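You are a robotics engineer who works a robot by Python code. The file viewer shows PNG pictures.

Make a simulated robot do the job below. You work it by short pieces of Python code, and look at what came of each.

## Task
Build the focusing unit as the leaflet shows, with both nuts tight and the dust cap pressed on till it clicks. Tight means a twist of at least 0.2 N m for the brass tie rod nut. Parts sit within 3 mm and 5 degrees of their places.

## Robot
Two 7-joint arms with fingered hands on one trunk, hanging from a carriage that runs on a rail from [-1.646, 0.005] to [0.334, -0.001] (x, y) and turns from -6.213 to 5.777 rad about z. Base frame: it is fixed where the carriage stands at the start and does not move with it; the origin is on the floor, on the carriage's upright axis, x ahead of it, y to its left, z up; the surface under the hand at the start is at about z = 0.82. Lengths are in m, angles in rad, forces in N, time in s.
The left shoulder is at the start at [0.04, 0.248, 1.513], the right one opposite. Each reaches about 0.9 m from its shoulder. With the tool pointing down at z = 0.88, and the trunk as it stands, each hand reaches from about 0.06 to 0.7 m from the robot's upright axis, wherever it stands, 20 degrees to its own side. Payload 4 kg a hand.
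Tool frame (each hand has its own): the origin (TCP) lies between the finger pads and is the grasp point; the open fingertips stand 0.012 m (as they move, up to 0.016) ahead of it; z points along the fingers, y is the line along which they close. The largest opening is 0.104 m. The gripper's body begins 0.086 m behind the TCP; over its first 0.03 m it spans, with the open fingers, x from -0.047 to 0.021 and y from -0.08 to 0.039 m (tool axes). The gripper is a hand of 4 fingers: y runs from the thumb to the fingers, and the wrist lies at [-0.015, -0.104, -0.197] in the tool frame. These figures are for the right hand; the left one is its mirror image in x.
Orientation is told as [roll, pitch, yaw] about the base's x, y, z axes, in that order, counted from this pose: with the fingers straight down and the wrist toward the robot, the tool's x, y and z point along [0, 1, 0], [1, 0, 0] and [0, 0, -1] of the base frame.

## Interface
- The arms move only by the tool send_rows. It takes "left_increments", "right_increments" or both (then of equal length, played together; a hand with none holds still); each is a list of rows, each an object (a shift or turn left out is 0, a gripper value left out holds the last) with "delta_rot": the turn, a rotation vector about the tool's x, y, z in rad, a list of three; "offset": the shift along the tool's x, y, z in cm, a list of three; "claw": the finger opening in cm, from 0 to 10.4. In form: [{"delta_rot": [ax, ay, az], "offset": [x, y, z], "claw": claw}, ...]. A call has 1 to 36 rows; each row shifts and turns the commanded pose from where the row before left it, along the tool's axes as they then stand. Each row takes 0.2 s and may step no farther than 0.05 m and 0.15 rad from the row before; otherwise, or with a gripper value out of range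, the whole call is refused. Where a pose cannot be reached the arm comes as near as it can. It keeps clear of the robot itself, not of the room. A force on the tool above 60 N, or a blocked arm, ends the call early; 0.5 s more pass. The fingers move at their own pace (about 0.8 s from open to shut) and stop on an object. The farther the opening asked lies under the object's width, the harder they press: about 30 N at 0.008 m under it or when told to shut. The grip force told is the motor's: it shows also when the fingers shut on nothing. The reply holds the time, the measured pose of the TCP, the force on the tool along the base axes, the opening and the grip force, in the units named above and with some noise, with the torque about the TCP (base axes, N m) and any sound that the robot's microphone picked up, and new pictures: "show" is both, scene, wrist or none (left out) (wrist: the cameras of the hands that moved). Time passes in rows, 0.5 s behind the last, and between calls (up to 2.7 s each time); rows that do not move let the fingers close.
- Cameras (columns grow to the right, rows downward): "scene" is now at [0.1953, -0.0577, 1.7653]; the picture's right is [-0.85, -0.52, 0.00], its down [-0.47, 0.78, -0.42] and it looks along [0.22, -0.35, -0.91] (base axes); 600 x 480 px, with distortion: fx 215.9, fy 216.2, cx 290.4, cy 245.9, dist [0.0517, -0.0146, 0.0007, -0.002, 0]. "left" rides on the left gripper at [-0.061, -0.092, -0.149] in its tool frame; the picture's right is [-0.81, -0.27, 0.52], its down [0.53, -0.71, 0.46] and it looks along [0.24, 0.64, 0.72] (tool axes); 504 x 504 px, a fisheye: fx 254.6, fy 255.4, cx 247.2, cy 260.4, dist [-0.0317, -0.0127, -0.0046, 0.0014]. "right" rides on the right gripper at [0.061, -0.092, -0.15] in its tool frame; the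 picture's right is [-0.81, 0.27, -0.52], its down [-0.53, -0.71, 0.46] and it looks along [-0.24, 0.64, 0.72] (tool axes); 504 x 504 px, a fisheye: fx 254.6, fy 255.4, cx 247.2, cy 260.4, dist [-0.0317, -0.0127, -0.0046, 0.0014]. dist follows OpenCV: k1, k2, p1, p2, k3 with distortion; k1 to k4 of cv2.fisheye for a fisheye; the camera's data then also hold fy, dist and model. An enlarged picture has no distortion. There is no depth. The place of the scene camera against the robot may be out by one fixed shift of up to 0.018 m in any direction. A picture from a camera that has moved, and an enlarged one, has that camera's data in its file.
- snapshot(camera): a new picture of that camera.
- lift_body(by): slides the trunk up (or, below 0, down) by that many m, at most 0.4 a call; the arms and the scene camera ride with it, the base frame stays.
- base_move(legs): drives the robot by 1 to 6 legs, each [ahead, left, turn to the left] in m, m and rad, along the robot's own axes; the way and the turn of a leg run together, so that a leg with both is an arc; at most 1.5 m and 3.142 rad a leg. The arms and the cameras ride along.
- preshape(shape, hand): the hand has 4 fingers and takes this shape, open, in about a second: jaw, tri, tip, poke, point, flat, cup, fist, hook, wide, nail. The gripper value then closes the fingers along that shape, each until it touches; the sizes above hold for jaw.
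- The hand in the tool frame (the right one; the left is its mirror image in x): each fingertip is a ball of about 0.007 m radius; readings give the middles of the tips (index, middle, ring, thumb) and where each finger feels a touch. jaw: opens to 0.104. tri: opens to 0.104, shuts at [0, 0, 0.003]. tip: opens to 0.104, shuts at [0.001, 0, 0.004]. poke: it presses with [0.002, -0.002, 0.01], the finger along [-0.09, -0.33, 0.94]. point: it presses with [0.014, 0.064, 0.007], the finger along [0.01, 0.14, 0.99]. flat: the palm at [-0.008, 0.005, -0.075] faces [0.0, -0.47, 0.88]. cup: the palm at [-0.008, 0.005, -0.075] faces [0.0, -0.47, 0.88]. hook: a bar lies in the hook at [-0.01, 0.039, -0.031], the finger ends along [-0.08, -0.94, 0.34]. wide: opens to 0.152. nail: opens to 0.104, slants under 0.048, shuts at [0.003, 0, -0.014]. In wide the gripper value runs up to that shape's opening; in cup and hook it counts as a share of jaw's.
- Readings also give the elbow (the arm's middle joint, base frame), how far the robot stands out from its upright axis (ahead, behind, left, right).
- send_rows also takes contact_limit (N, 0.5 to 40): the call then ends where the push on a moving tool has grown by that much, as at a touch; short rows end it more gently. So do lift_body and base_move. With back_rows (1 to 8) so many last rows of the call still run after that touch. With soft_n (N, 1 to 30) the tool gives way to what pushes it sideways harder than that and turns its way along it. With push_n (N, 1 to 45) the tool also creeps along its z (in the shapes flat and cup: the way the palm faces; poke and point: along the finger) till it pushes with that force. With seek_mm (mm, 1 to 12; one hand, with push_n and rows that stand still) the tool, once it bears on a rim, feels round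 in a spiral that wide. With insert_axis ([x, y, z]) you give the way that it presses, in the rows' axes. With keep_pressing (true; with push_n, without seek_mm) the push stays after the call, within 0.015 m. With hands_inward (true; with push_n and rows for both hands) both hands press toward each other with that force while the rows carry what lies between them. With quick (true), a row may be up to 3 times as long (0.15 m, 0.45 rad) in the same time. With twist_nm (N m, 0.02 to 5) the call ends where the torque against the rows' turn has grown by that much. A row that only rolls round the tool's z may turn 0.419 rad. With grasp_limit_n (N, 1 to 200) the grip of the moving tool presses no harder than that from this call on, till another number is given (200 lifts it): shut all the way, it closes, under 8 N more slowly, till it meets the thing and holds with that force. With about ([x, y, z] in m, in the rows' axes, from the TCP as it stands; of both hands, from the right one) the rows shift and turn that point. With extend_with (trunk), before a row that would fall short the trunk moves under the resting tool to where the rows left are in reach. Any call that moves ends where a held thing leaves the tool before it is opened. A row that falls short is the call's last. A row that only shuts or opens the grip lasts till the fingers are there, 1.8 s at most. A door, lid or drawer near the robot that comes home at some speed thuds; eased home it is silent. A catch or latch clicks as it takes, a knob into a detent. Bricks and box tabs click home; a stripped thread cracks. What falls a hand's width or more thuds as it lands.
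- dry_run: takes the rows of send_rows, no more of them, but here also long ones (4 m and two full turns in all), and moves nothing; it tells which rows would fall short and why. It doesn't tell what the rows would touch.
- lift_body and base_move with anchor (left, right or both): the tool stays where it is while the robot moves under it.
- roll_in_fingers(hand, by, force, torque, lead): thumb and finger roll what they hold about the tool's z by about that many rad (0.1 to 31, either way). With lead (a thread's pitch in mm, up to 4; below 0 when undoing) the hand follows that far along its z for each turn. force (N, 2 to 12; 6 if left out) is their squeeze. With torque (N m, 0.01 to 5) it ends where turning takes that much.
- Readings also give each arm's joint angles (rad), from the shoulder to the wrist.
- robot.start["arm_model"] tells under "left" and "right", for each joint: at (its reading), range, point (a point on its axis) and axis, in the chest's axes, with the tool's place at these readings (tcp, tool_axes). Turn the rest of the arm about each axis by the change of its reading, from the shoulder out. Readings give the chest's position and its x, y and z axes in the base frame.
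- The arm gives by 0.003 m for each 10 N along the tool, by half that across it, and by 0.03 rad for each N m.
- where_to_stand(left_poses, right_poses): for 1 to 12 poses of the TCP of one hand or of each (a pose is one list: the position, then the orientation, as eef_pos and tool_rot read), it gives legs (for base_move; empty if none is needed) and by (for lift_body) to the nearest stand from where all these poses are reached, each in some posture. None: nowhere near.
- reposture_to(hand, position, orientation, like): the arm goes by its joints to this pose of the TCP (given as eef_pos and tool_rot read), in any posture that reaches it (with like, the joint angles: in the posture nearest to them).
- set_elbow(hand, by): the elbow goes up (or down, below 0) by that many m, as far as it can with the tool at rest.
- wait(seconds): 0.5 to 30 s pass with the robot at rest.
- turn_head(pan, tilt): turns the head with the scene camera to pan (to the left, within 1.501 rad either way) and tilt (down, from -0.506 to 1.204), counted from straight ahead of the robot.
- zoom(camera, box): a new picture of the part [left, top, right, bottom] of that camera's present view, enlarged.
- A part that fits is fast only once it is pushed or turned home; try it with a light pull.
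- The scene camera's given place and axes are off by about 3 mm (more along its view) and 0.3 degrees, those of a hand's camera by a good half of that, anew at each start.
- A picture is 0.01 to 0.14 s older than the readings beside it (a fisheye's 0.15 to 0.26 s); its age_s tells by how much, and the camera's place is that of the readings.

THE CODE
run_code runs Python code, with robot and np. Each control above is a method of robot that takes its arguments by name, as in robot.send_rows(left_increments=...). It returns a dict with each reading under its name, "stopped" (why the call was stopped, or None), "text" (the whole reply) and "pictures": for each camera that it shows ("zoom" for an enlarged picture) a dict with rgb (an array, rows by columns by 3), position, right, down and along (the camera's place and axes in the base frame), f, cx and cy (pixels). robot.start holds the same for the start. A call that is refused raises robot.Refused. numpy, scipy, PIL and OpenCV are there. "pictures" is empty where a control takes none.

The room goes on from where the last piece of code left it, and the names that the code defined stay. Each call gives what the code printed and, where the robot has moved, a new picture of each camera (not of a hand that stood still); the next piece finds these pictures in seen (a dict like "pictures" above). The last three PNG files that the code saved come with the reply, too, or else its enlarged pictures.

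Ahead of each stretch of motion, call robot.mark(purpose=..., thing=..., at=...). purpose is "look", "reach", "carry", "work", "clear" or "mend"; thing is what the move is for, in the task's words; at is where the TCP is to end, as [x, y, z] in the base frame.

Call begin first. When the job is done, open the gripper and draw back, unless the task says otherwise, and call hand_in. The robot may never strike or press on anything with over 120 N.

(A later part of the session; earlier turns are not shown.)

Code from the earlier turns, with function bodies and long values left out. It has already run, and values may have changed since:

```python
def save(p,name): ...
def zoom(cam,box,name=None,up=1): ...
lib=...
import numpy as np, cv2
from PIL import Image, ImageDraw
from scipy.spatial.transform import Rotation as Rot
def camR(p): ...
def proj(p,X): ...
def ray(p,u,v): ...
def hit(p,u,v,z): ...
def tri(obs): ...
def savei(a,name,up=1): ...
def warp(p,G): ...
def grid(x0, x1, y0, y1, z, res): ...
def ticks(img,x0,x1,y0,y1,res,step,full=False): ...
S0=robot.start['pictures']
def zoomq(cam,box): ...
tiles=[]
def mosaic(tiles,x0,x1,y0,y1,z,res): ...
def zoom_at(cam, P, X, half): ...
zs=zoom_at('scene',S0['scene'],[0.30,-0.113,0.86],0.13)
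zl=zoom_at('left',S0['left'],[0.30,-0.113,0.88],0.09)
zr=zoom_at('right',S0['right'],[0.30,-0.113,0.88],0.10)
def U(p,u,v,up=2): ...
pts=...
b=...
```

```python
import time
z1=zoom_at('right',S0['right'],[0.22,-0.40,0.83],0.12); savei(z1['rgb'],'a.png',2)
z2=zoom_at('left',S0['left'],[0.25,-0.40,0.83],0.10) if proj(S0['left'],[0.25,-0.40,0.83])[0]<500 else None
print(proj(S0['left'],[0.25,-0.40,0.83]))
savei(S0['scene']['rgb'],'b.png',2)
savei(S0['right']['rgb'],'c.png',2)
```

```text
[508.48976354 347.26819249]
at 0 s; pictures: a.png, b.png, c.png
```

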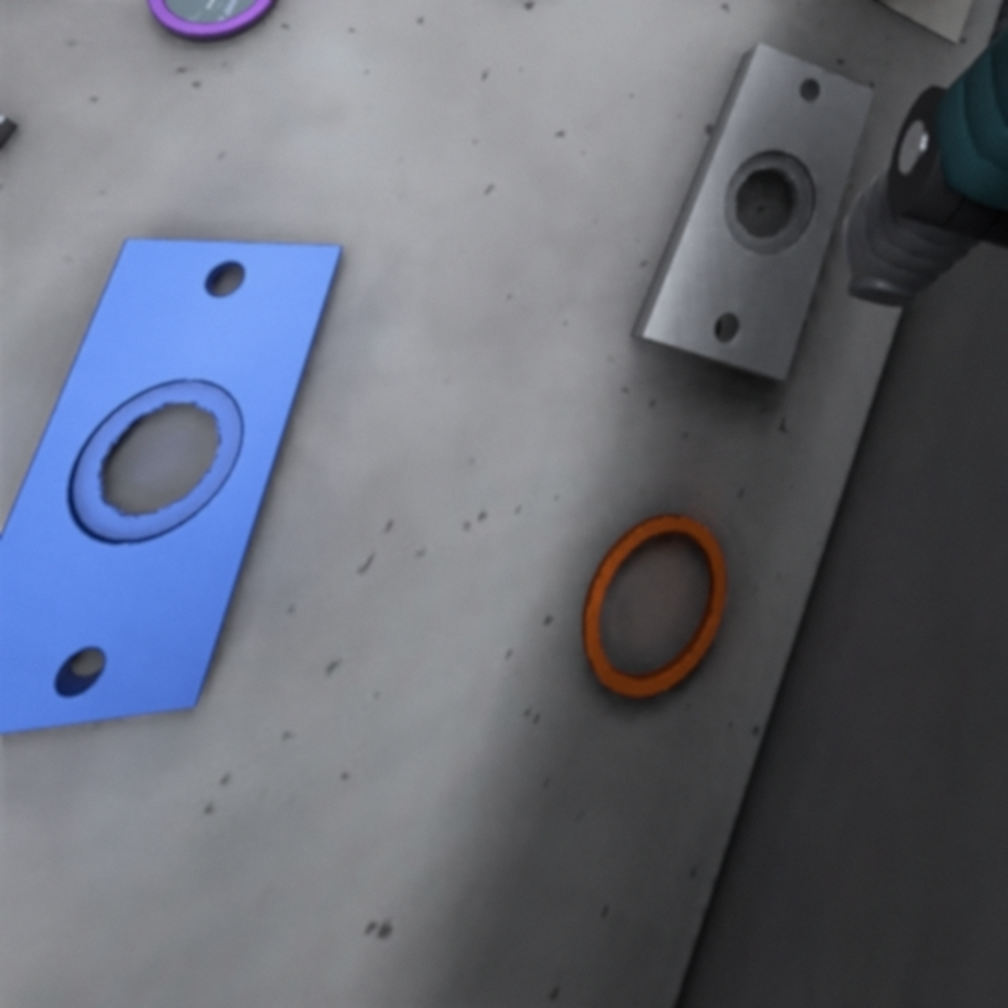

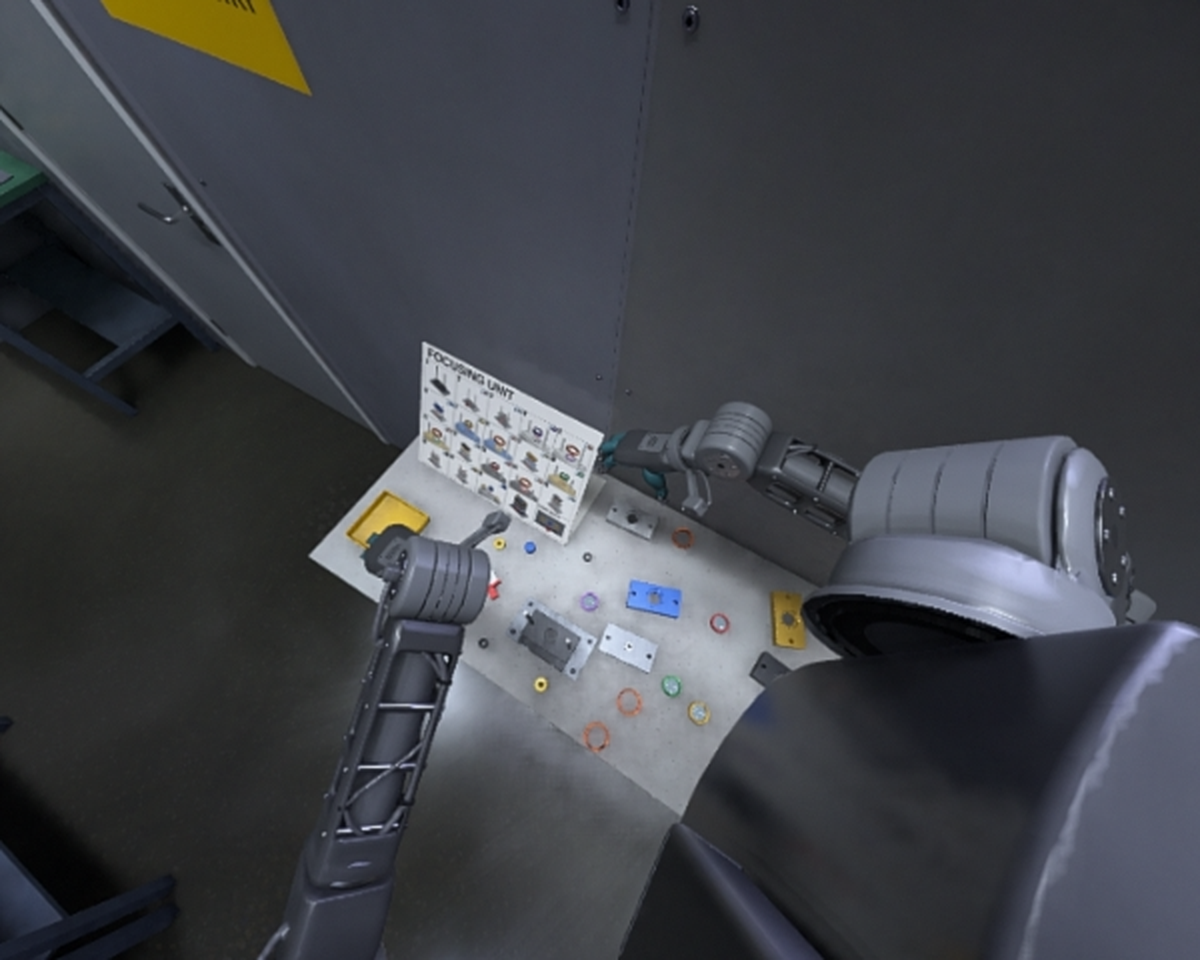

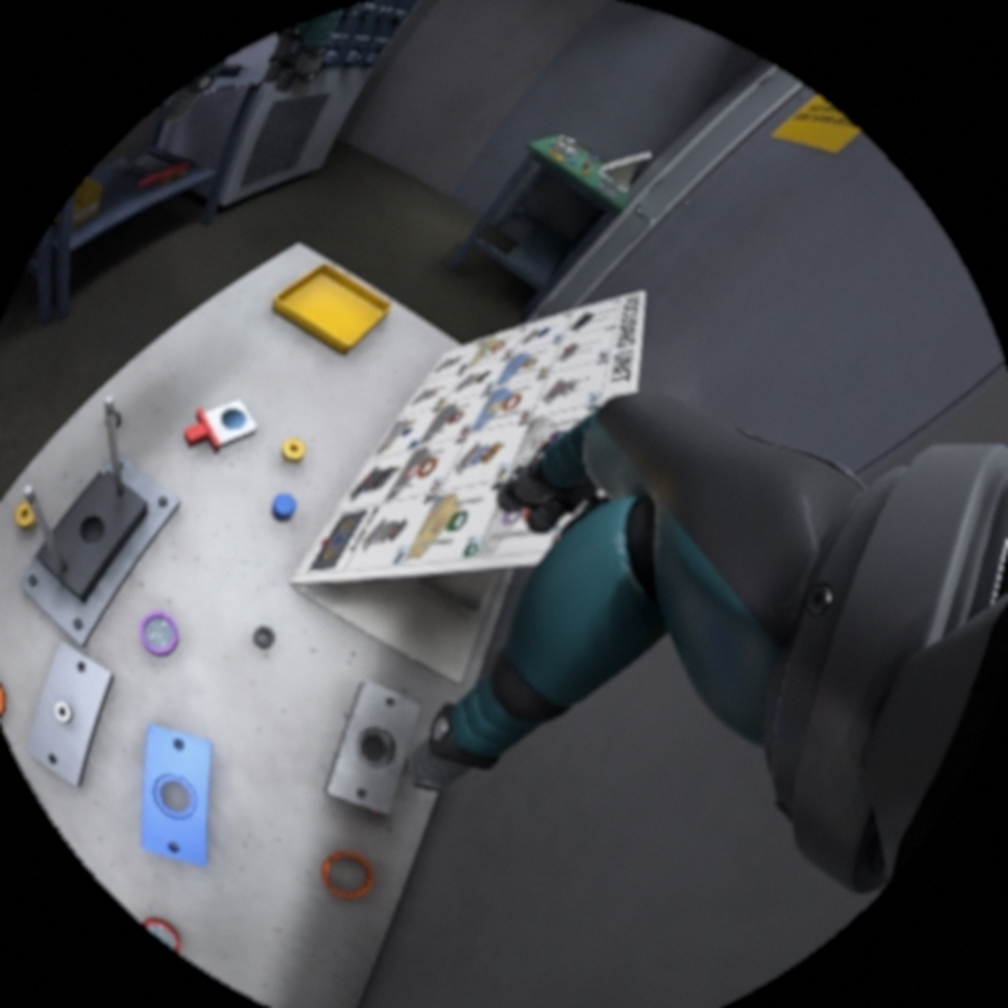

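```python
s,l,r_=S0['scene'],S0['left'],S0['right']
print('wall floor',hit(*U(s,388,443),0),hit(*U(s,256,364),0))
print('sign corner',tri([U(s,311,95),U(r_,838,154)]))
print('leaflet TL',tri([U(s,423,342),U(r_,646,291),U(l,365,85,1)]))
print('leaflet BR',tri([U(s,564,544),U(r_,293,580),U(l,449,333,1)]))
TL=tri([U(s,423,342),U(r_,646,291),U(l,365,85,1)])[0]
print('leaflet TR',hit(*U(s,604,433),TL[2]))
print('silver holes',tri([U(z1,810,90)]+[(s,*proj(s,[0.3285,-0.429,0.82]))]))
AM=robot.start['arm_model']
def fk(hand,q):
    m=AM[hand]; R=np.eye(3); t=np.zeros(3); P=[];A=[]
    for i in range(7):
        a=np.array(m['axis'][i]); a/=np.linalg.norm(a); p=np.array(m['point'][i])
        P.append(R@p+t); A.append(R@a)
        Ri=Rot.from_rotvec(a*(q[i]-m['at'][i])).as_matrix()
        t=t+R@(p-Ri@p); R=R@Ri
    return R@np.array(m['tcp'])+t, R@np.array(m['tool_axes']).T, np.array(P), np.array(A)
for h in ['left','right']:
    print(fk(h,robot.start[h+'_joint angles'])[:2])
P=np.array(AM['left']['point']); print(np.linalg.norm(P[3]-P[1]),np.linalg.norm(P[5]-P[3]),np.linalg.norm(np.array(AM['left']['tcp'])-P[5]))
```

```text
wall floor [ 1.52063535 -0.4916813   0.        ] [ 2.38158495e+00 -5.00467214e-01 -2.22044605e-16]
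sign corner (array([ 0.897112  , -0.50583731,  1.43418709]), [0.0024004865529272993, 0.002400486552927348])
leaflet TL (array([ 0.8065543 , -0.44417291,  1.08146237]), [0.0020371349269741757, 0.0015246252804809672, 0.0033611867212800786])
leaflet BR (array([ 0.37916021, -0.29073705,  0.83124398]), [0.005551439395431464, 0.002197529894663261, 0.003493447125094236])
leaflet TR [ 0.38535656 -0.44973928  1.08146237]
silver holes (array([ 0.32717415, -0.42781056,  0.81615949]), [0.0030453791076021004, 0.003045379107602107])
(array([ 0.45234221, -0.08164002, -0.34255992]), array([[ 1.49136231e-03,  9.99997863e-01,  1.43501330e-03],
       [ 9.99998596e-01, -1.49025538e-03, -7.72135510e-04],
       [-7.69995324e-04,  1.43616282e-03, -9.99998672e-01]]))
(array([ 0.27853082, -0.36570097, -0.3979004 ]), array([[ 2.85005994e-04,  9.99999371e-01, -1.21130422e-03],
       [ 9.99999916e-01, -2.85709618e-04, -6.13824391e-04],
       [-6.14070110e-04, -1.21122915e-03, -9.99999118e-01]]))
0.3259465446971328 0.3528274507461119 0.22372226085036775
at 0 s; pictures: none, as the robot has not moved
```

```python
def toolR(rpy):
    return Rot.from_euler('xyz',rpy).as_matrix()@np.array([[0,1,0],[1,0,0],[0,0,-1.]]).T
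st=robot.start
Rr=toolR(st['right_tool_rot']); pr=np.array(st['right_eef_pos'])
zh=zoom_at('scene',s,pr+Rr@[0,-0.05,-0.1],0.17)
# view of the right hand in its tool y-z plane
ys=np.arange(0.10,-0.22,-0.0004); zs_=np.arange(-0.30,0.04,0.0004)
Y,Z=np.meshgrid(ys,zs_)
sh=np.array([-0.0064,0.0035,0])
zh2=dict(zh); zh2['position']=zh['position']+sh
im=cv2.resize(np.asarray(zh['rgb']).astype(np.uint8),None,fx=2,fy=2,interpolation=cv2.INTER_CUBIC)
def mark(im,p,X,c=(255,0,0),up=2,r=3):
    u,v=proj(p,X); 
    if np.isfinite(u): cv2.circle(im,(int(round((u+.5)*up-.5)),int(round((v+.5)*up-.5))),r,c,-1)
for t in st['right_fingertips']+[[0,0,0],[-0.015,-0.104,-0.197],[0.061,-0.092,-0.15],[-0.008,0.005,-0.075]]: mark(im,zh2,pr+Rr@t)
savei(im,'a.png')
zh=zoom_at('scene',s,np.array(st['left_eef_pos'])+[-0.05,0,0.1],0.17); savei(zh['rgb'],'b.png',2)
```

```text
at 0 s; pictures: a.png, b.png
```

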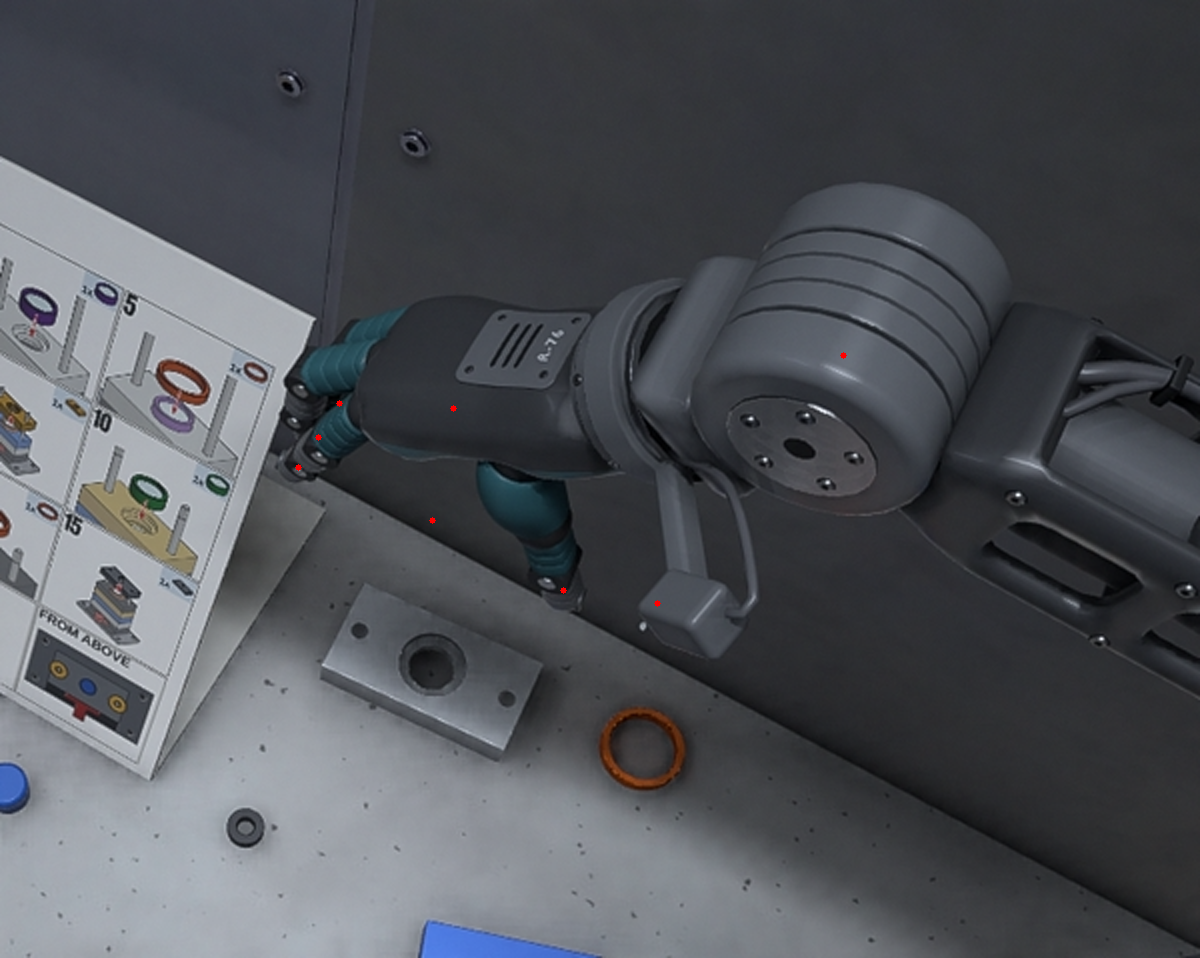

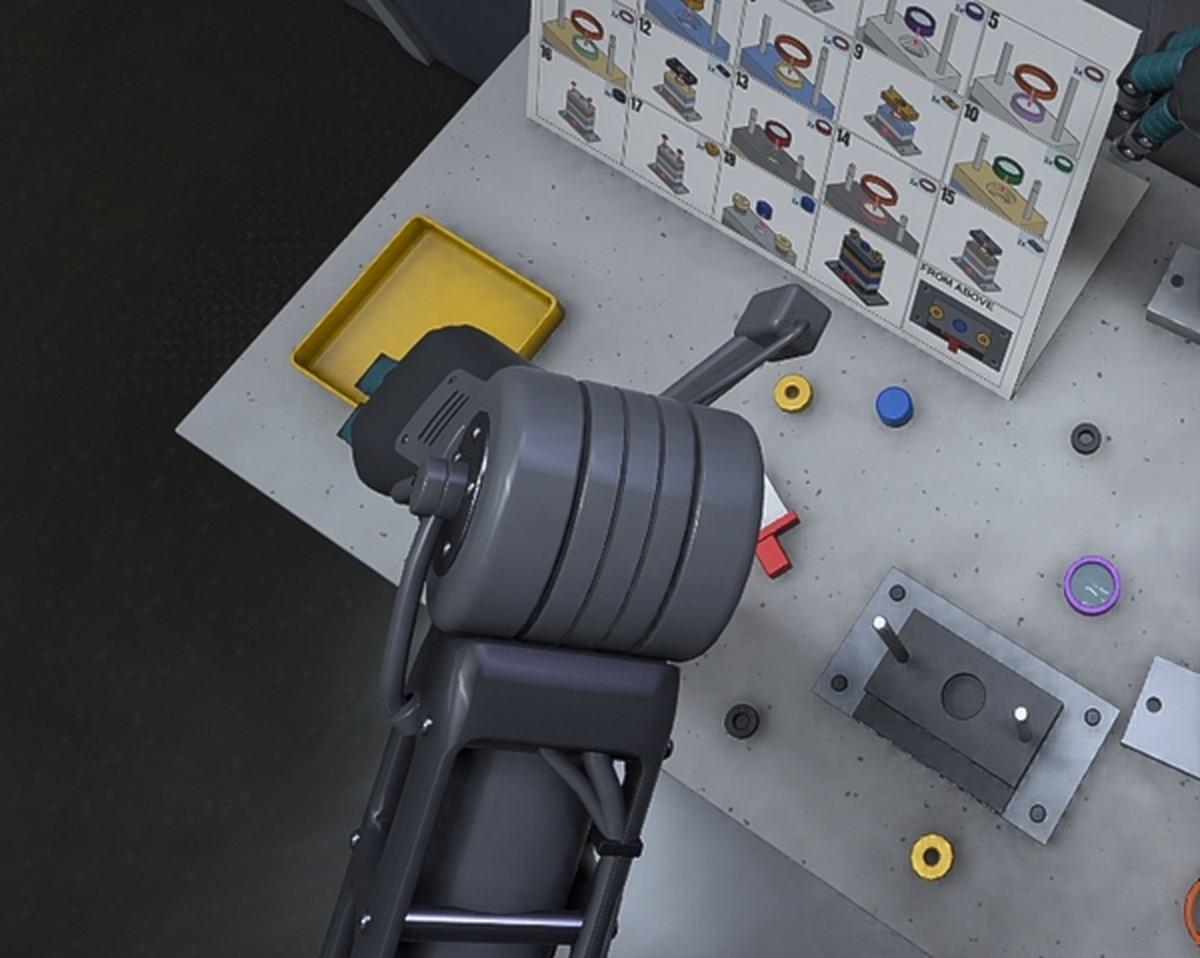

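```python
zsl=zoom_at('left',l,[0.47,-0.135,0.825],0.04); savei(zsl['rgb'],'a.png',2)
zsr=zoom_at('right',r_,[0.47,-0.135,0.825],0.04); savei(zsr['rgb'],'b.png',2)
print(zsl['f'],zsr['f'])
from scipy.optimize import least_squares
def Rz(a): return Rot.from_euler('z',a).as_matrix()
D=np.pi/180
def TR(yaw,lean=0,pitch=0):
    # yaw (deg) about base z, lean (deg) about the tool's y, pitch about tool's x
    return Rz(yaw*D)@toolR([0,0,0])@Rot.from_euler('y',lean*D).as_matrix()@Rot.from_euler('x',pitch*D).as_matrix()
def rpy(R): return Rot.from_matrix(R@toolR([0,0,0]).T).as_euler('xyz')
poses={'slide':([.455,-.122,.83],TR(-120,25)),'ins':([.294,-.06,.84],TR(-180,25)),'asm':([.294,-.11,.86],TR(-90)),'asmhi':([.294,-.11,1.03],TR(-90)),
'silver':([.277,-.425,.832],TR(-86)),'gold':([-.11,-.40,.832],TR(-157)),'black':([-.13,-.28,.832],TR(-97)),'yel':([-.023,-.143,.83],TR(-90)),'ring':([.125,-.006,.83],TR(-90)),
'nut':([.505,-.217,.83],TR(-90)),'hid':([-.18,-.1,.83],TR(-120))}
print(TR(-180,25))
def totest(p,R,x0,hd,lift):
    return list(Rz(-hd*D)@(np.array(p)-[x0,0,lift]))+list(rpy(Rz(-hd*D)@R))
for x0,hd,lift in [(-0.1,-60,-0.1),(-0.1,-45,-0.1),(-0.1,-75,-0.1)]:
    print(x0,hd,lift)
    for k,(p,R) in poses.items():
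        r=robot.where_to_stand(left_poses=[[float(a) for a in totest(p,R,x0,hd,lift)]]); print('  ',k,r['text'][:150].replace('\n',' | '))
```

```text
1880.1 1880.1
[[ 1.10990693e-16 -1.00000000e+00  5.17558102e-17]
 [-9.06307787e-01 -1.22464680e-16 -4.22618262e-01]
 [ 4.22618262e-01  0.00000000e+00 -9.06307787e-01]]
-0.1 -60 -0.1
   slide legs: [] | by: 0.0
   ins legs: [] | by: 0.0
   asm legs: [] | by: 0.0
   asmhi legs: [] | by: 0.0
   silver legs: [] | by: -0.1
   gold legs: [] | by: -0.2
   black legs: [] | by: 0.0
   yel legs: [] | by: 0.0
   ring legs: [] | by: 0.0
   nut legs: [] | by: -0.1
   hid legs: [] | by: 0.0
-0.1 -45 -0.1
   slide legs: [] | by: 0.0
   ins legs: [] | by: 0.0
   asm legs: [] | by: 0.0
   asmhi legs: [] | by: 0.0
   silver legs: [] | by: -0.2
   gold legs: [] | by: -0.3
   black legs: [] | by: 0.0
   yel legs: [] | by: 0.0
   ring legs: [] | by: 0.0
   nut legs: [] | by: -0.2
   hid legs: [] | by: 0.0
-0.1 -75 -0.1
   slide legs: [] | by: 0.0
   ins legs: [] | by: 0.0
   asm legs: [] | by: 0.0
   asmhi legs: [] | by: 0.1
   silver legs: [] | by: 0.0
   gold legs: [] | by: -0.1
   black legs: [] | by: 0.0
   yel legs: [] | by: 0.0
   ring legs: [] | by: 0.0
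   nut legs: [] | by: -0.1
   hid legs: [] | by: 0.0
at 0 s; pictures: scene, a.png, b.png
```

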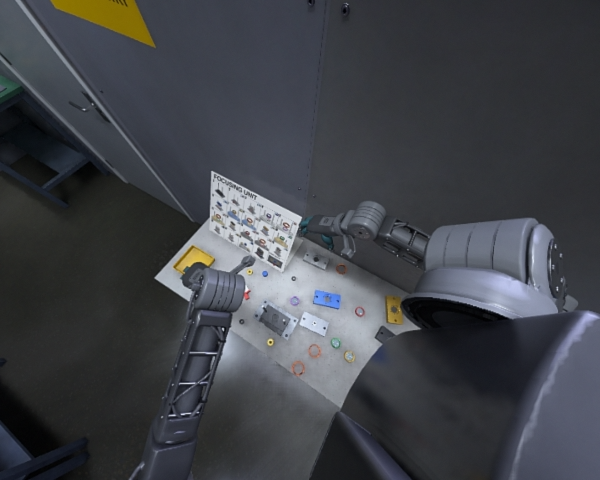

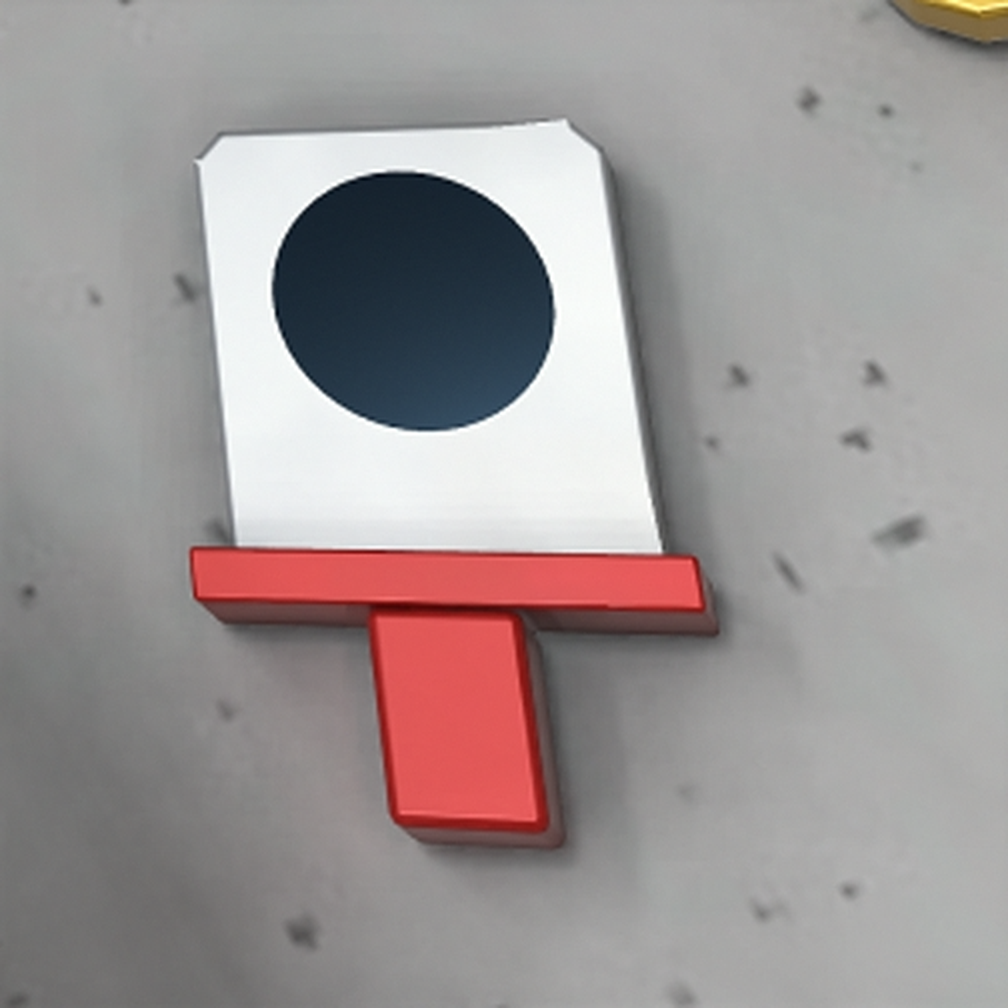

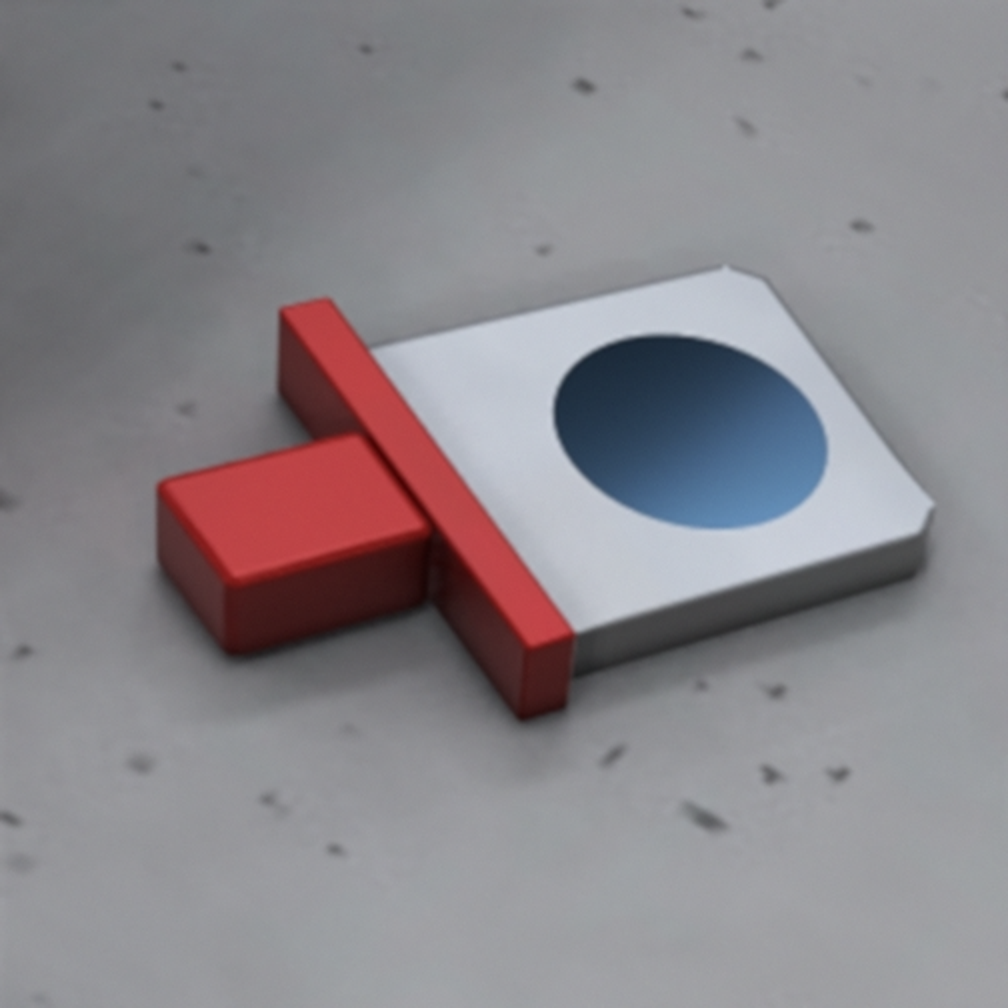

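```python
spts={'tab end A':[(398,822),(165,487)],'tab end B':[(545,826),(234,580)],'tab bottom B':[(560,847),(234,652)],
'fl A back':[(192,548),(330,299)],'fl A front':[(194,599),(281,311)],'fl B back':[(697,558),(573,635)],'fl B front':[(704,608),(526,647)],'fl B bottom':[(717,632),(524,718)],
'nose A':[(219,133),(767,279)],'side A':[(196,161),(724,267)],'nose B':[(566,120),(934,506)],'side B':[(601,152),(922,531)],'lens':[(413,301),(691,431)]}
SP={}
for k,(b,c) in spts.items():
    X,e=tri([U(zsl,*b),U(zsr,*c)]); SP[k]=X; print(k,np.round(X*1000,1),np.round(e[0]*1000,1))
d=SP['fl B back']-SP['fl A back']; print('flange',np.linalg.norm(d),np.arctan2(d[1],d[0])/D)
d=SP['side B']-SP['side A']; print('body w',np.linalg.norm(d),np.arctan2(d[1],d[0])/D)
d=SP['lens']-(SP['tab end A']+SP['tab end B'])/2; print('len',np.linalg.norm(d),np.arctan2(d[1],d[0])/D)
for x0,hd,lift in [(-0.1,-90,-0.1),(-0.1,-85,-0.15),(-0.05,-90,-0.1),(-0.15,-75,-0.15),(-0.15,-70,-0.2),(-0.1,-70,-0.2)]:
    out=[]
    for k,(p,R) in poses.items():
        r=robot.where_to_stand(left_poses=[[float(a) for a in totest(p,R,x0,hd,lift)]])
        if r.get('legs') or r.get('by'): out.append((k,r.get('legs'),r.get('by')))
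    print(x0,hd,lift,out)
```

```text
tab end A [ 441.7 -109.5  833.5] 1.5
tab end B [ 435.3 -122.6  834.7] 1.3
tab bottom B [ 435.3 -122.4  820.2] 1.5
fl A back [ 475.  -105.1  834.6] 1.2
fl A front [ 470.3 -102.4  833.9] 1.3
fl B back [ 452.2 -151.3  834.5] 1.2
fl B front [ 447.5 -148.9  834.6] 1.1
fl B bottom [ 447.8 -149.1  819.6] 1.4
nose A [ 516.9 -132.8  828.6] 1.3
side A [ 515.  -128.5  828.7] 1.0
nose B [ 500.2 -166.9  828.7] 1.2
side B [ 495.3 -168.2  829.3] 1.3
lens [ 489.6 -141.1  829.6] 1.2
flange 0.05151325789475056 -116.17657497266447
body w 0.04427594412099473 -116.39603118287145
len 0.057083108386799676 -26.027516198513542
-0.1 -90 -0.1 [('asmhi', [], 0.1)]
-0.1 -85 -0.15 [('asmhi', [], 0.1)]
-0.05 -90 -0.1 [('asmhi', [], 0.1)]
-0.15 -75 -0.15 [('asmhi', [], 0.1), ('nut', [], -0.1)]
-0.15 -70 -0.2 [('asmhi', [], 0.1)]
-0.1 -70 -0.2 [('asmhi', [[-0.0721, 0.0002, 0.0]], 0.1)]
at 0 s; pictures: scene
```

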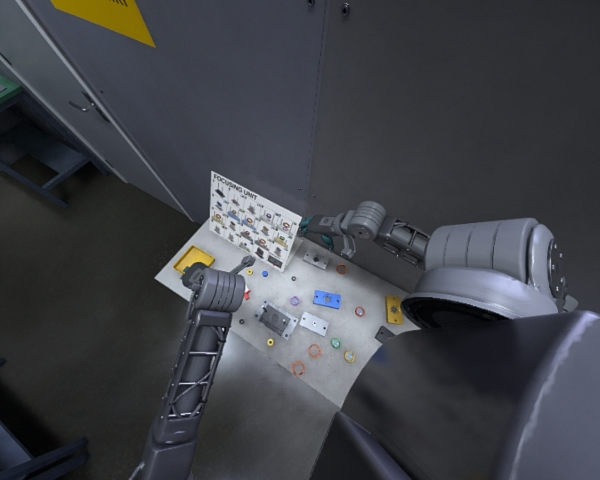

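```python
poses['asmhi']=([.294,-.11,1.01],TR(-90))
poses['ringhi']=([.125,-.006,.95],TR(-90))
poses['ringfar']=([.155,-.445,.83],TR(-90))
poses['nutL']=([.25,-.11,.98],TR(-60)); poses['nutR']=([.339,-.11,.98],TR(-120))
for x0,hd,lift in [(-0.1,-90,0),(-0.1,-90,-0.05),(-0.15,-90,-0.05),(-0.1,-80,-0.05),(-0.15,-80,-0.05),(-0.15,-85,-0.08)]:
    out=[]
    for k,(p,R) in poses.items():
        r=robot.where_to_stand(left_poses=[[float(a) for a in totest(p,R,x0,hd,lift)]])
        if r.get('legs') or r.get('by'): out.append((k,r.get('legs'),r.get('by')))
    print(x0,hd,lift,out)
import inspect
print([m for m in dir(robot) if not m.startswith('_')])
```

```text
-0.1 -90 0 [('slide', [], -0.1), ('ins', [], -0.1), ('silver', [], -0.1), ('gold', [], -0.1), ('black', [], -0.1), ('nut', [], -0.1), ('hid', [], -0.1), ('ringfar', [], -0.1)]
-0.1 -90 -0.05 [('gold', [], -0.1), ('nut', [], -0.1)]
-0.15 -90 -0.05 [('slide', [], -0.1), ('silver', [], -0.1), ('gold', [], -0.1), ('nut', [], -0.1)]
-0.1 -80 -0.05 [('silver', [], -0.1), ('gold', [], -0.1), ('nut', [], -0.1), ('ringfar', [], -0.1)]
-0.15 -80 -0.05 [('slide', [], -0.1), ('silver', [], -0.1), ('gold', [], -0.1), ('nut', [], -0.2), ('ringfar', [], -0.1)]
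-0.15 -85 -0.08 [('nut', [], -0.1)]
['Refused', 'start']
at 0 s; pictures: scene
```

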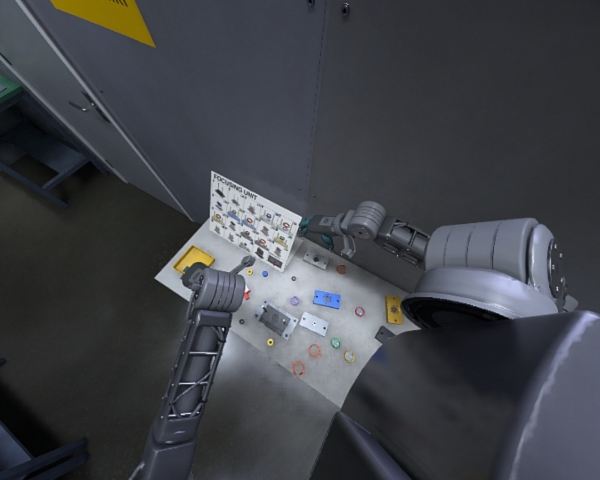

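```python
for q4 in [0.035,0.5,1.0,1.5,2.0,2.513]:
    q=list(AM['left']['at']); q[3]=q4; t,R,P,A=fk('left',q); print(q4,np.round(np.linalg.norm(P[5]-P[1]),3))
def rows_between(p0,R0,p1,R1):
    return {'offset':[float(a) for a in R0.T@(np.array(p1)-p0)*100],'delta_rot':[float(a) for a in Rot.from_matrix(R0.T@R1).as_rotvec()]}
p0=np.array(st['left_eef_pos']); R0=toolR(st['left_tool_rot'])
x0,hd,lift=-0.1,-90,-0.05
for k in ['gold','nut','asmhi','ringhi','slide']:
    p,R=poses[k]; pp=Rz(-hd*D)@(np.array(p)-[x0,0,lift]); RR=Rz(-hd*D)@R
    r=robot.dry_run(left_increments=[rows_between(p0,R0,pp,RR)]); print(k,np.round(pp,3),r['text'], list(r.keys()))
```

```text
0.035 0.677
0.5 0.67
1.0 0.623
1.5 0.537
2.0 0.418
2.513 0.269
gold [ 0.4   -0.01   0.882] every row is in reach
left fingertips at the last pose, as now bent (base frame): [[0.418, -0.067, 0.879], [0.434, -0.061, 0.878], [0.45, -0.055, 0.882], [0.378, 0.043, 0.88]] ['stopped', 'text', 'every row is in reach', 'left fingertips at the last pose, as now bent (base frame)', 'pictures']
nut [0.217 0.605 0.88 ] every row is in reach
left fingertips at the last pose, as now bent (base frame): [[0.276, 0.598, 0.876], [0.277, 0.615, 0.875], [0.278, 0.632, 0.879], [0.159, 0.604, 0.877]] ['stopped', 'text', 'every row is in reach', 'left fingertips at the last pose, as now bent (base frame)', 'pictures']
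asmhi [0.11  0.394 1.06 ] left hand would fall short: row 1 (row 1: joint 4 at its end (1 is at the shoulder); short by 0.327 m and 0.0 rad; another posture of the arm reaches the last pose; with extend_with the robot looks for a place from which the rows are in reach)
left fingertips at the last pose, as now bent (base frame): [[0.169, 0.387, 1.056], [0.17, 0.404, 1.055], [0.171, 0.421, 1.059], [0.052, 0.393, 1.057]] ['stopped', 'text', 'left hand would fall short', 'left fingertips at the last pose, as now bent (base frame)', 'pictures']
ringhi [0.006 0.225 1.   ] every row is in reach
left fingertips at the last pose, as now bent (base frame): [[0.065, 0.218, 0.996], [0.066, 0.235, 0.995], [0.067, 0.252, 0.999], [-0.052, 0.224, 0.997]] ['stopped', 'text', 'every row is in reach', 'left fingertips at the last pose, as now bent (base frame)', 'pictures']
slide [0.122 0.555 0.88 ] every row is in reach
left fingertips at the last pose, as now bent (base frame): [[0.171, 0.521, 0.874], [0.18, 0.535, 0.88], [0.188, 0.546, 0.891], [0.072, 0.584, 0.877]] ['stopped', 'text', 'every row is in reach', 'left fingertips at the last pose, as now bent (base frame)', 'pictures']
at 0 s; pictures: scene
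```

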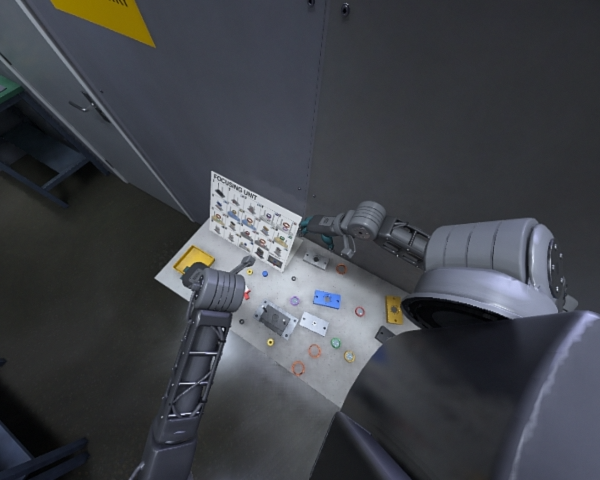

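```python
robot.mark(purpose='look',thing='room to the right and hidden parts',at=[float(a) for a in st['left_eef_pos']])
r=robot.turn_head(pan=-1.5,tilt=0.85); print(r['text'])
P1=r['pictures']['scene']; savei(np.clip(np.asarray(P1['rgb']).astype(float)*1.6,0,255),'a.png',2)
print({a:b for a,b in P1.items() if a!='rgb'})
```

```text
time_s: 1.3
left_eef_pos: [0.4515, -0.0802, 1.1703]
left_tool_rot: [0.001, 0.0, 0.0]
left_force: [-1.4, -0.2, -0.5]
left_torque: [0.0, 0.02, 0.0]
left_width: 0.1034
left_gripper_force: 0.1
left_shape: jaw
left_fingertips: [[-0.0059, 0.0585, 0.0029], [0.0111, 0.0594, 0.0042], [0.028, 0.0598, 0.0002], [0.0003, -0.0587, 0.0021]]
left_joint angles: [0.665, 0.113, -1.157, 1.822, 0.063, -1.724, 1.168]
left_elbow: [0.2534, 0.2566, 1.2648]
right_eef_pos: [0.2791, -0.3663, 1.1149]
right_tool_rot: [0.001, 0.0, -0.001]
right_force: [0.6, 0.5, -0.4]
right_torque: [0.02, -0.03, 0.01]
right_width: 0.1037
right_gripper_force: 0.0
right_shape: jaw
right_fingertips: [[0.006, 0.0586, 0.0031], [-0.0107, 0.0588, 0.004], [-0.0276, 0.0586, 0.0008], [-0.0005, -0.0585, 0.0012]]
right_joint angles: [-0.897, 0.34, 0.456, 2.492, 0.552, -1.026, 0.017]
right_elbow: [-0.1761, -0.3702, 1.3032]
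trunk travel left (down, up): [-0.635, 0.128]
robot x, y, heading: [-0.0002, 0.0008, 0.0]
stands out: [0.529, 0.245, 0.326, 0.445]
chest position: [-0.0007, 0.0014, 1.5141]
chest axes: [[1.0, 0.0, 0.0], [0.0, 1.0, 0.0], [0.0, 0.0, 1.0]]
head pan, tilt: [-1.497, 0.85]
{'position': array([ 0.1666, -0.0899,  1.7886]), 'right': array([-0.9973, -0.0731,  0.    ]), 'down': array([-0.0548,  0.7488, -0.6605]), 'along': array([ 0.0483, -0.6588, -0.7508]), 'f': 215.9, 'cx': 290.4, 'cy': 245.9, 'fy': 216.2, 'dist': array([ 0.0517, -0.0146,  0.0007, -0.002 ,  0.    ]), 'model': 'radial', 'age_s': 0.038}
at 1 s; pictures: scene, a.png
```

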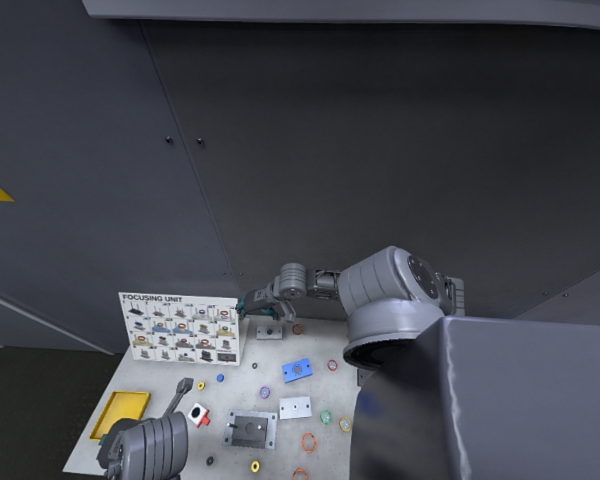

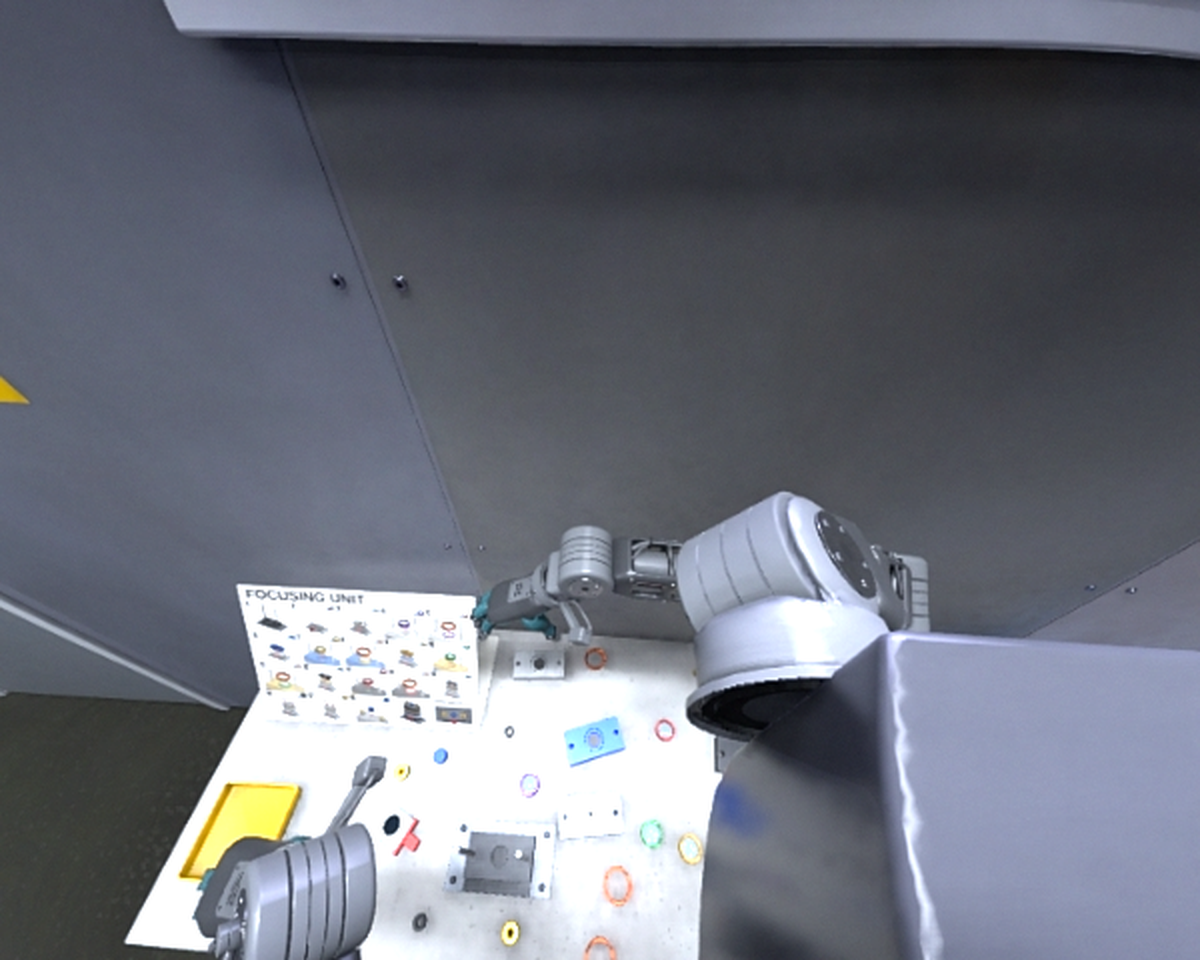

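```python
z=zoomq('scene',[40,0,260,110]); savei(np.clip(np.asarray(z['rgb']).astype(float)*1.6,0,255),'a.png',2)
for u,v in [(180,33),(280,40),(600,43),(1190,55)]:
    d=ray(*U(P1,u,v)); print(np.round(d,3), 'at wall', np.round(P1['position']+d*(-0.5-P1['position'][1])/d[1],3))
mot = r'''
from scipy.interpolate import PchipInterpolator
LAST={}
def note(r):
    global LAST
    LAST=r; return r
def pose(hand='left',r=None):
    r=r or LAST
    return np.array(r[hand+'_eef_pos'],float), toolR(r[hand+'_tool_rot'])
def ang(Ra,Rb): return np.linalg.norm(Rot.from_matrix(Ra.T@Rb).as_rotvec())
def plan(p0,R0,wps,v=0.04,w=0.13,n=None,blend=0.03,vend=None):
    """polyline through wps=[(p,R),...] with rounded corners and eased ends; gives a list of poses, one per row"""
    K=[(np.array(p0,float),R0)]
    for p,R in wps: K.append((np.array(p,float), K[-1][1] if R is None else R))
    P=[];Q=[]
    for (a,Ra),(b,Rb) in zip(K[:-1],K[1:]):
        c=max(np.linalg.norm(b-a)/v,ang(Ra,Rb)/w,1e-3); m=max(2,int(c*40))
        rv=Rot.from_matrix(Ra.T@Rb).as_rotvec()
        for t in np.arange(m)/m:
            P.append(a+(b-a)*t); Q.append(Rot.from_matrix(Ra@Rot.from_rotvec(rv*t).as_matrix()).as_quat())
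    P.append(K[-1][0]); Q.append(Rot.from_matrix(K[-1][1]).as_quat())
    P=np.array(P);Q=np.array(Q)
    for i in range(1,len(Q)):
        if Q[i]@Q[i-1]<0: Q[i]=-Q[i]
    h=int(blend/v*40)
    if h>0 and len(K)>2:
        X=np.hstack([P,Q]); Y=X.copy(); N=len(X)
        for i in range(N):
            k=min(h,i,N-1-i); Y[i]=X[i-k:i+k+1].mean(0)
        P,Q=Y[:,:3],Y[:,3:]; Q/=np.linalg.norm(Q,axis=1)[:,None]
    rq=Rot.from_quat(Q)
    ds=np.maximum(np.linalg.norm(np.diff(P,axis=0),axis=1)/v,(rq[:-1].inv()*rq[1:]).magnitude()/w)+1e-9
    S=np.r_[0,np.cumsum(ds)]
    if n is None: n=int(np.ceil(S[-1]+(1.4 if S[-1]>1.5 else 0.3)))
    wt=np.ones(n)
    if n>=5: wt[0]=.5; wt[-1]=.35; wt[-2]=.75
    elif n>=3: wt[0]=.7; wt[-1]=.5
    T=np.cumsum(wt)/wt.sum()*S[-1]
    out=[]
    for t in T:
        p=np.array([np.interp(t,S,P[:,i]) for i in range(3)]); q=np.array([np.interp(t,S,Q[:,i]) for i in range(4)])
        out.append((p,Rot.from_quat(q).as_matrix()))
    return out
def to_rows(p0,R0,path,claw=None,claw_at=0):
    rows=[]
    for i,(p,R) in enumerate(path):
        d=rows_between(p0,R0,p,R)
        if claw is not None and i>=claw_at: d['claw']=float(claw*100)
        rows.append(d); p0,R0=p,R
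    return rows
def brief(r,hand='left'):
    p,R=pose(hand,r)
    e=Rot.from_matrix(toolR([0,0,0]).T@R)
    print('t',r['time_s'],'stopped:',r['stopped'],'| pos',np.round(p*1000,1),'rpy',np.round(np.array(r[hand+'_tool_rot'])/D,2),'F',r[hand+'_force'],'T',r[hand+'_torque'],'w',r[hand+'_width'],'g',r[hand+'_gripper_force'])
    print('   q',r[hand+'_joint angles'],'elbow',r[hand+'_elbow'],'chest z',r['chest position'][2])
    std=('time_s','left_eef','left_tool_rot','left_force:','left_torque:','left_width','left_gripper_force','left_shape','left_joint','left_elbow','right_','trunk travel','robot x','stands out','chest ','head pan')
    for ln in r['text'].split('\n'):
        if not ln.startswith(std): print('   ',ln)
'''
open('mot.py','w').write(mot); exec(mot); note(r)
pl,Rl=pose('left'); pr,Rr=pose('right')
pathL=plan(pl,Rl,[([0.445,-0.085,1.02],TR(-55))]); pathR=plan(pr,Rr,[([0.19,-0.27,1.02],TR(0))],n=len(pathL))
rowsL=to_rows(pl,Rl,pathL); rowsR=to_rows(pr,Rr,pathR)
print(len(rowsL)); print(robot.dry_run(left_increments=rowsL,right_increments=rowsR)['text'])
```

```text
[ 0.588 -0.808 -0.048] at wall [ 0.465 -0.5    1.764]
[ 0.49  -0.87  -0.057] at wall [ 0.398 -0.5    1.762]
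[ 0.042 -0.997 -0.062] at wall [ 0.184 -0.5    1.763]
[-0.648 -0.76  -0.048] at wall [-0.183 -0.5    1.763]
9
every row is in reach
left fingertips at the last pose, as now bent (base frame): [[0.474, -0.137, 1.017], [0.489, -0.128, 1.016], [0.503, -0.119, 1.02], [0.412, -0.037, 1.018]]
right fingertips at the last pose, as now bent (base frame): [[0.248, -0.263, 1.017], [0.249, -0.28, 1.017], [0.249, -0.297, 1.021], [0.131, -0.269, 1.019]]
at 1 s; pictures: scene, a.png
```

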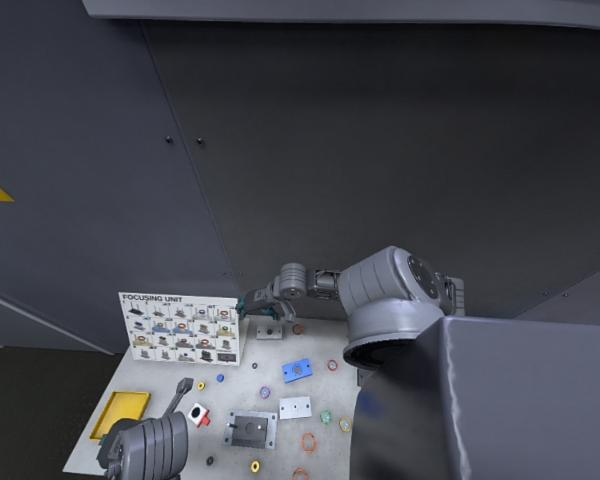

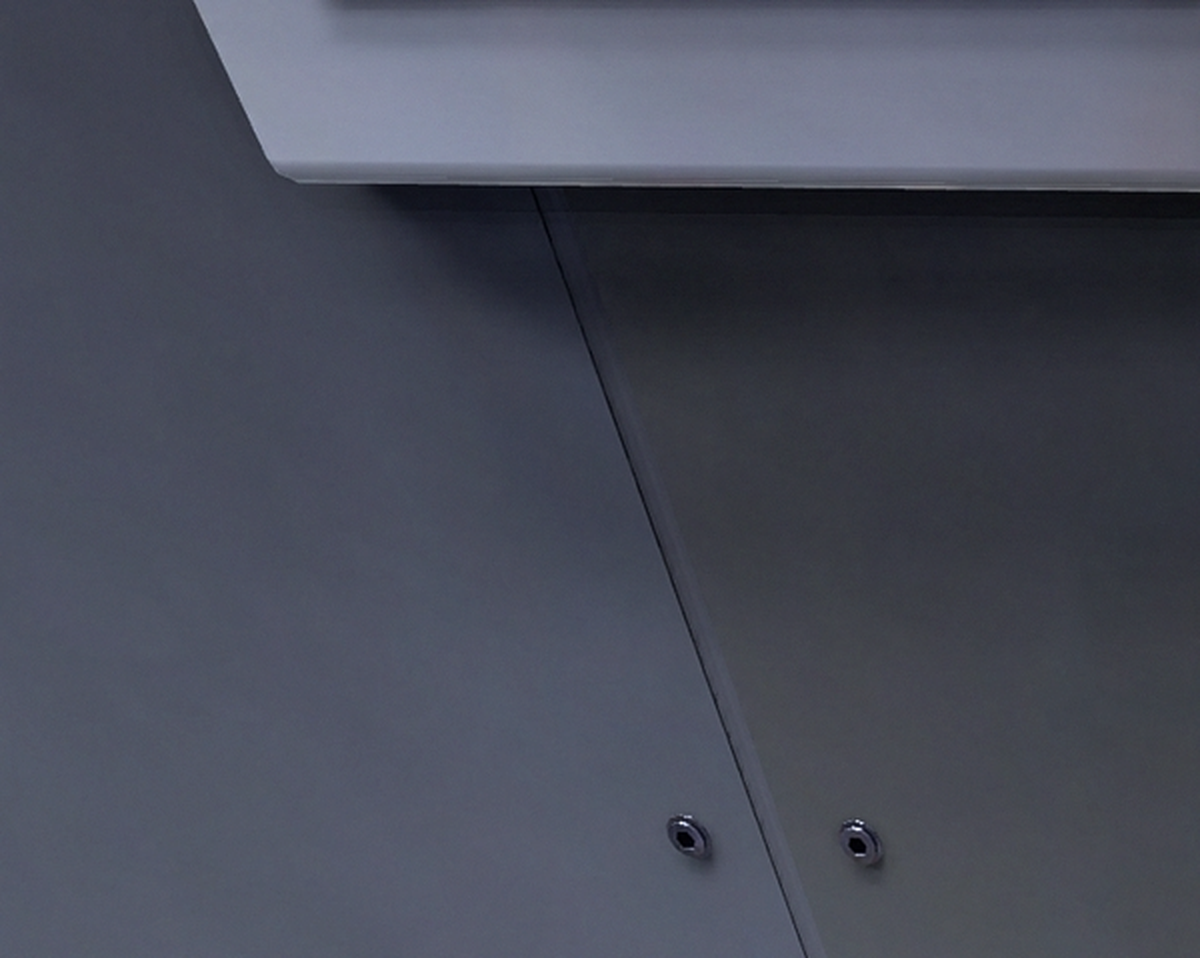

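```python
robot.mark(purpose='reach',thing='filter slide',at=[0.445,-0.085,1.02])
r=note(robot.send_rows(left_increments=rowsL,right_increments=rowsR,show='both')); brief(r); brief(r,'right'); print(r['stands out'])
```

```text
t 3.6 stopped: None | pos [ 446.9  -85.1 1019.5] rpy [  0.17  -0.11 -54.72] F [0.1, 0.0, 0.0] T [-0.02, -0.01, -0.03] w 0.1041 g 0.0
   q [0.705, 0.326, -1.36, 1.564, 0.564, -0.84, 0.323] elbow [0.2481, 0.323, 1.277] chest z 1.5146
    left_fingertips: [[-0.0059, 0.0585, 0.0029], [0.0111, 0.0594, 0.0042], [0.028, 0.0598, 0.0002], [0.0003, -0.0587, 0.0021]]
    left joints allow a turn about the tool's z of: [1.92, -1.571]
    right joints allow a turn about the tool's z of: [0.349, -1.222]
t 3.6 stopped: None | pos [ 190.4 -268.8 1019.9] rpy [ 0.06  0.   -0.06] F [0.4, 0.2, 0.0] T [0.0, -0.01, 0.02] w 0.1037 g 0.1
   q [-1.15, 0.209, 0.065, 2.402, 0.026, -0.613, 0.197] elbow [-0.2374, -0.3161, 1.3546] chest z 1.5146
    left_fingertips: [[-0.0059, 0.0585, 0.0029], [0.0111, 0.0594, 0.0042], [0.028, 0.0598, 0.0002], [0.0003, -0.0587, 0.0021]]
    left joints allow a turn about the tool's z of: [1.92, -1.571]
    right joints allow a turn about the tool's z of: [0.349, -1.222]
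[0.517, 0.307, 0.394, 0.377]
at 4 s; pictures: scene, right, left
```

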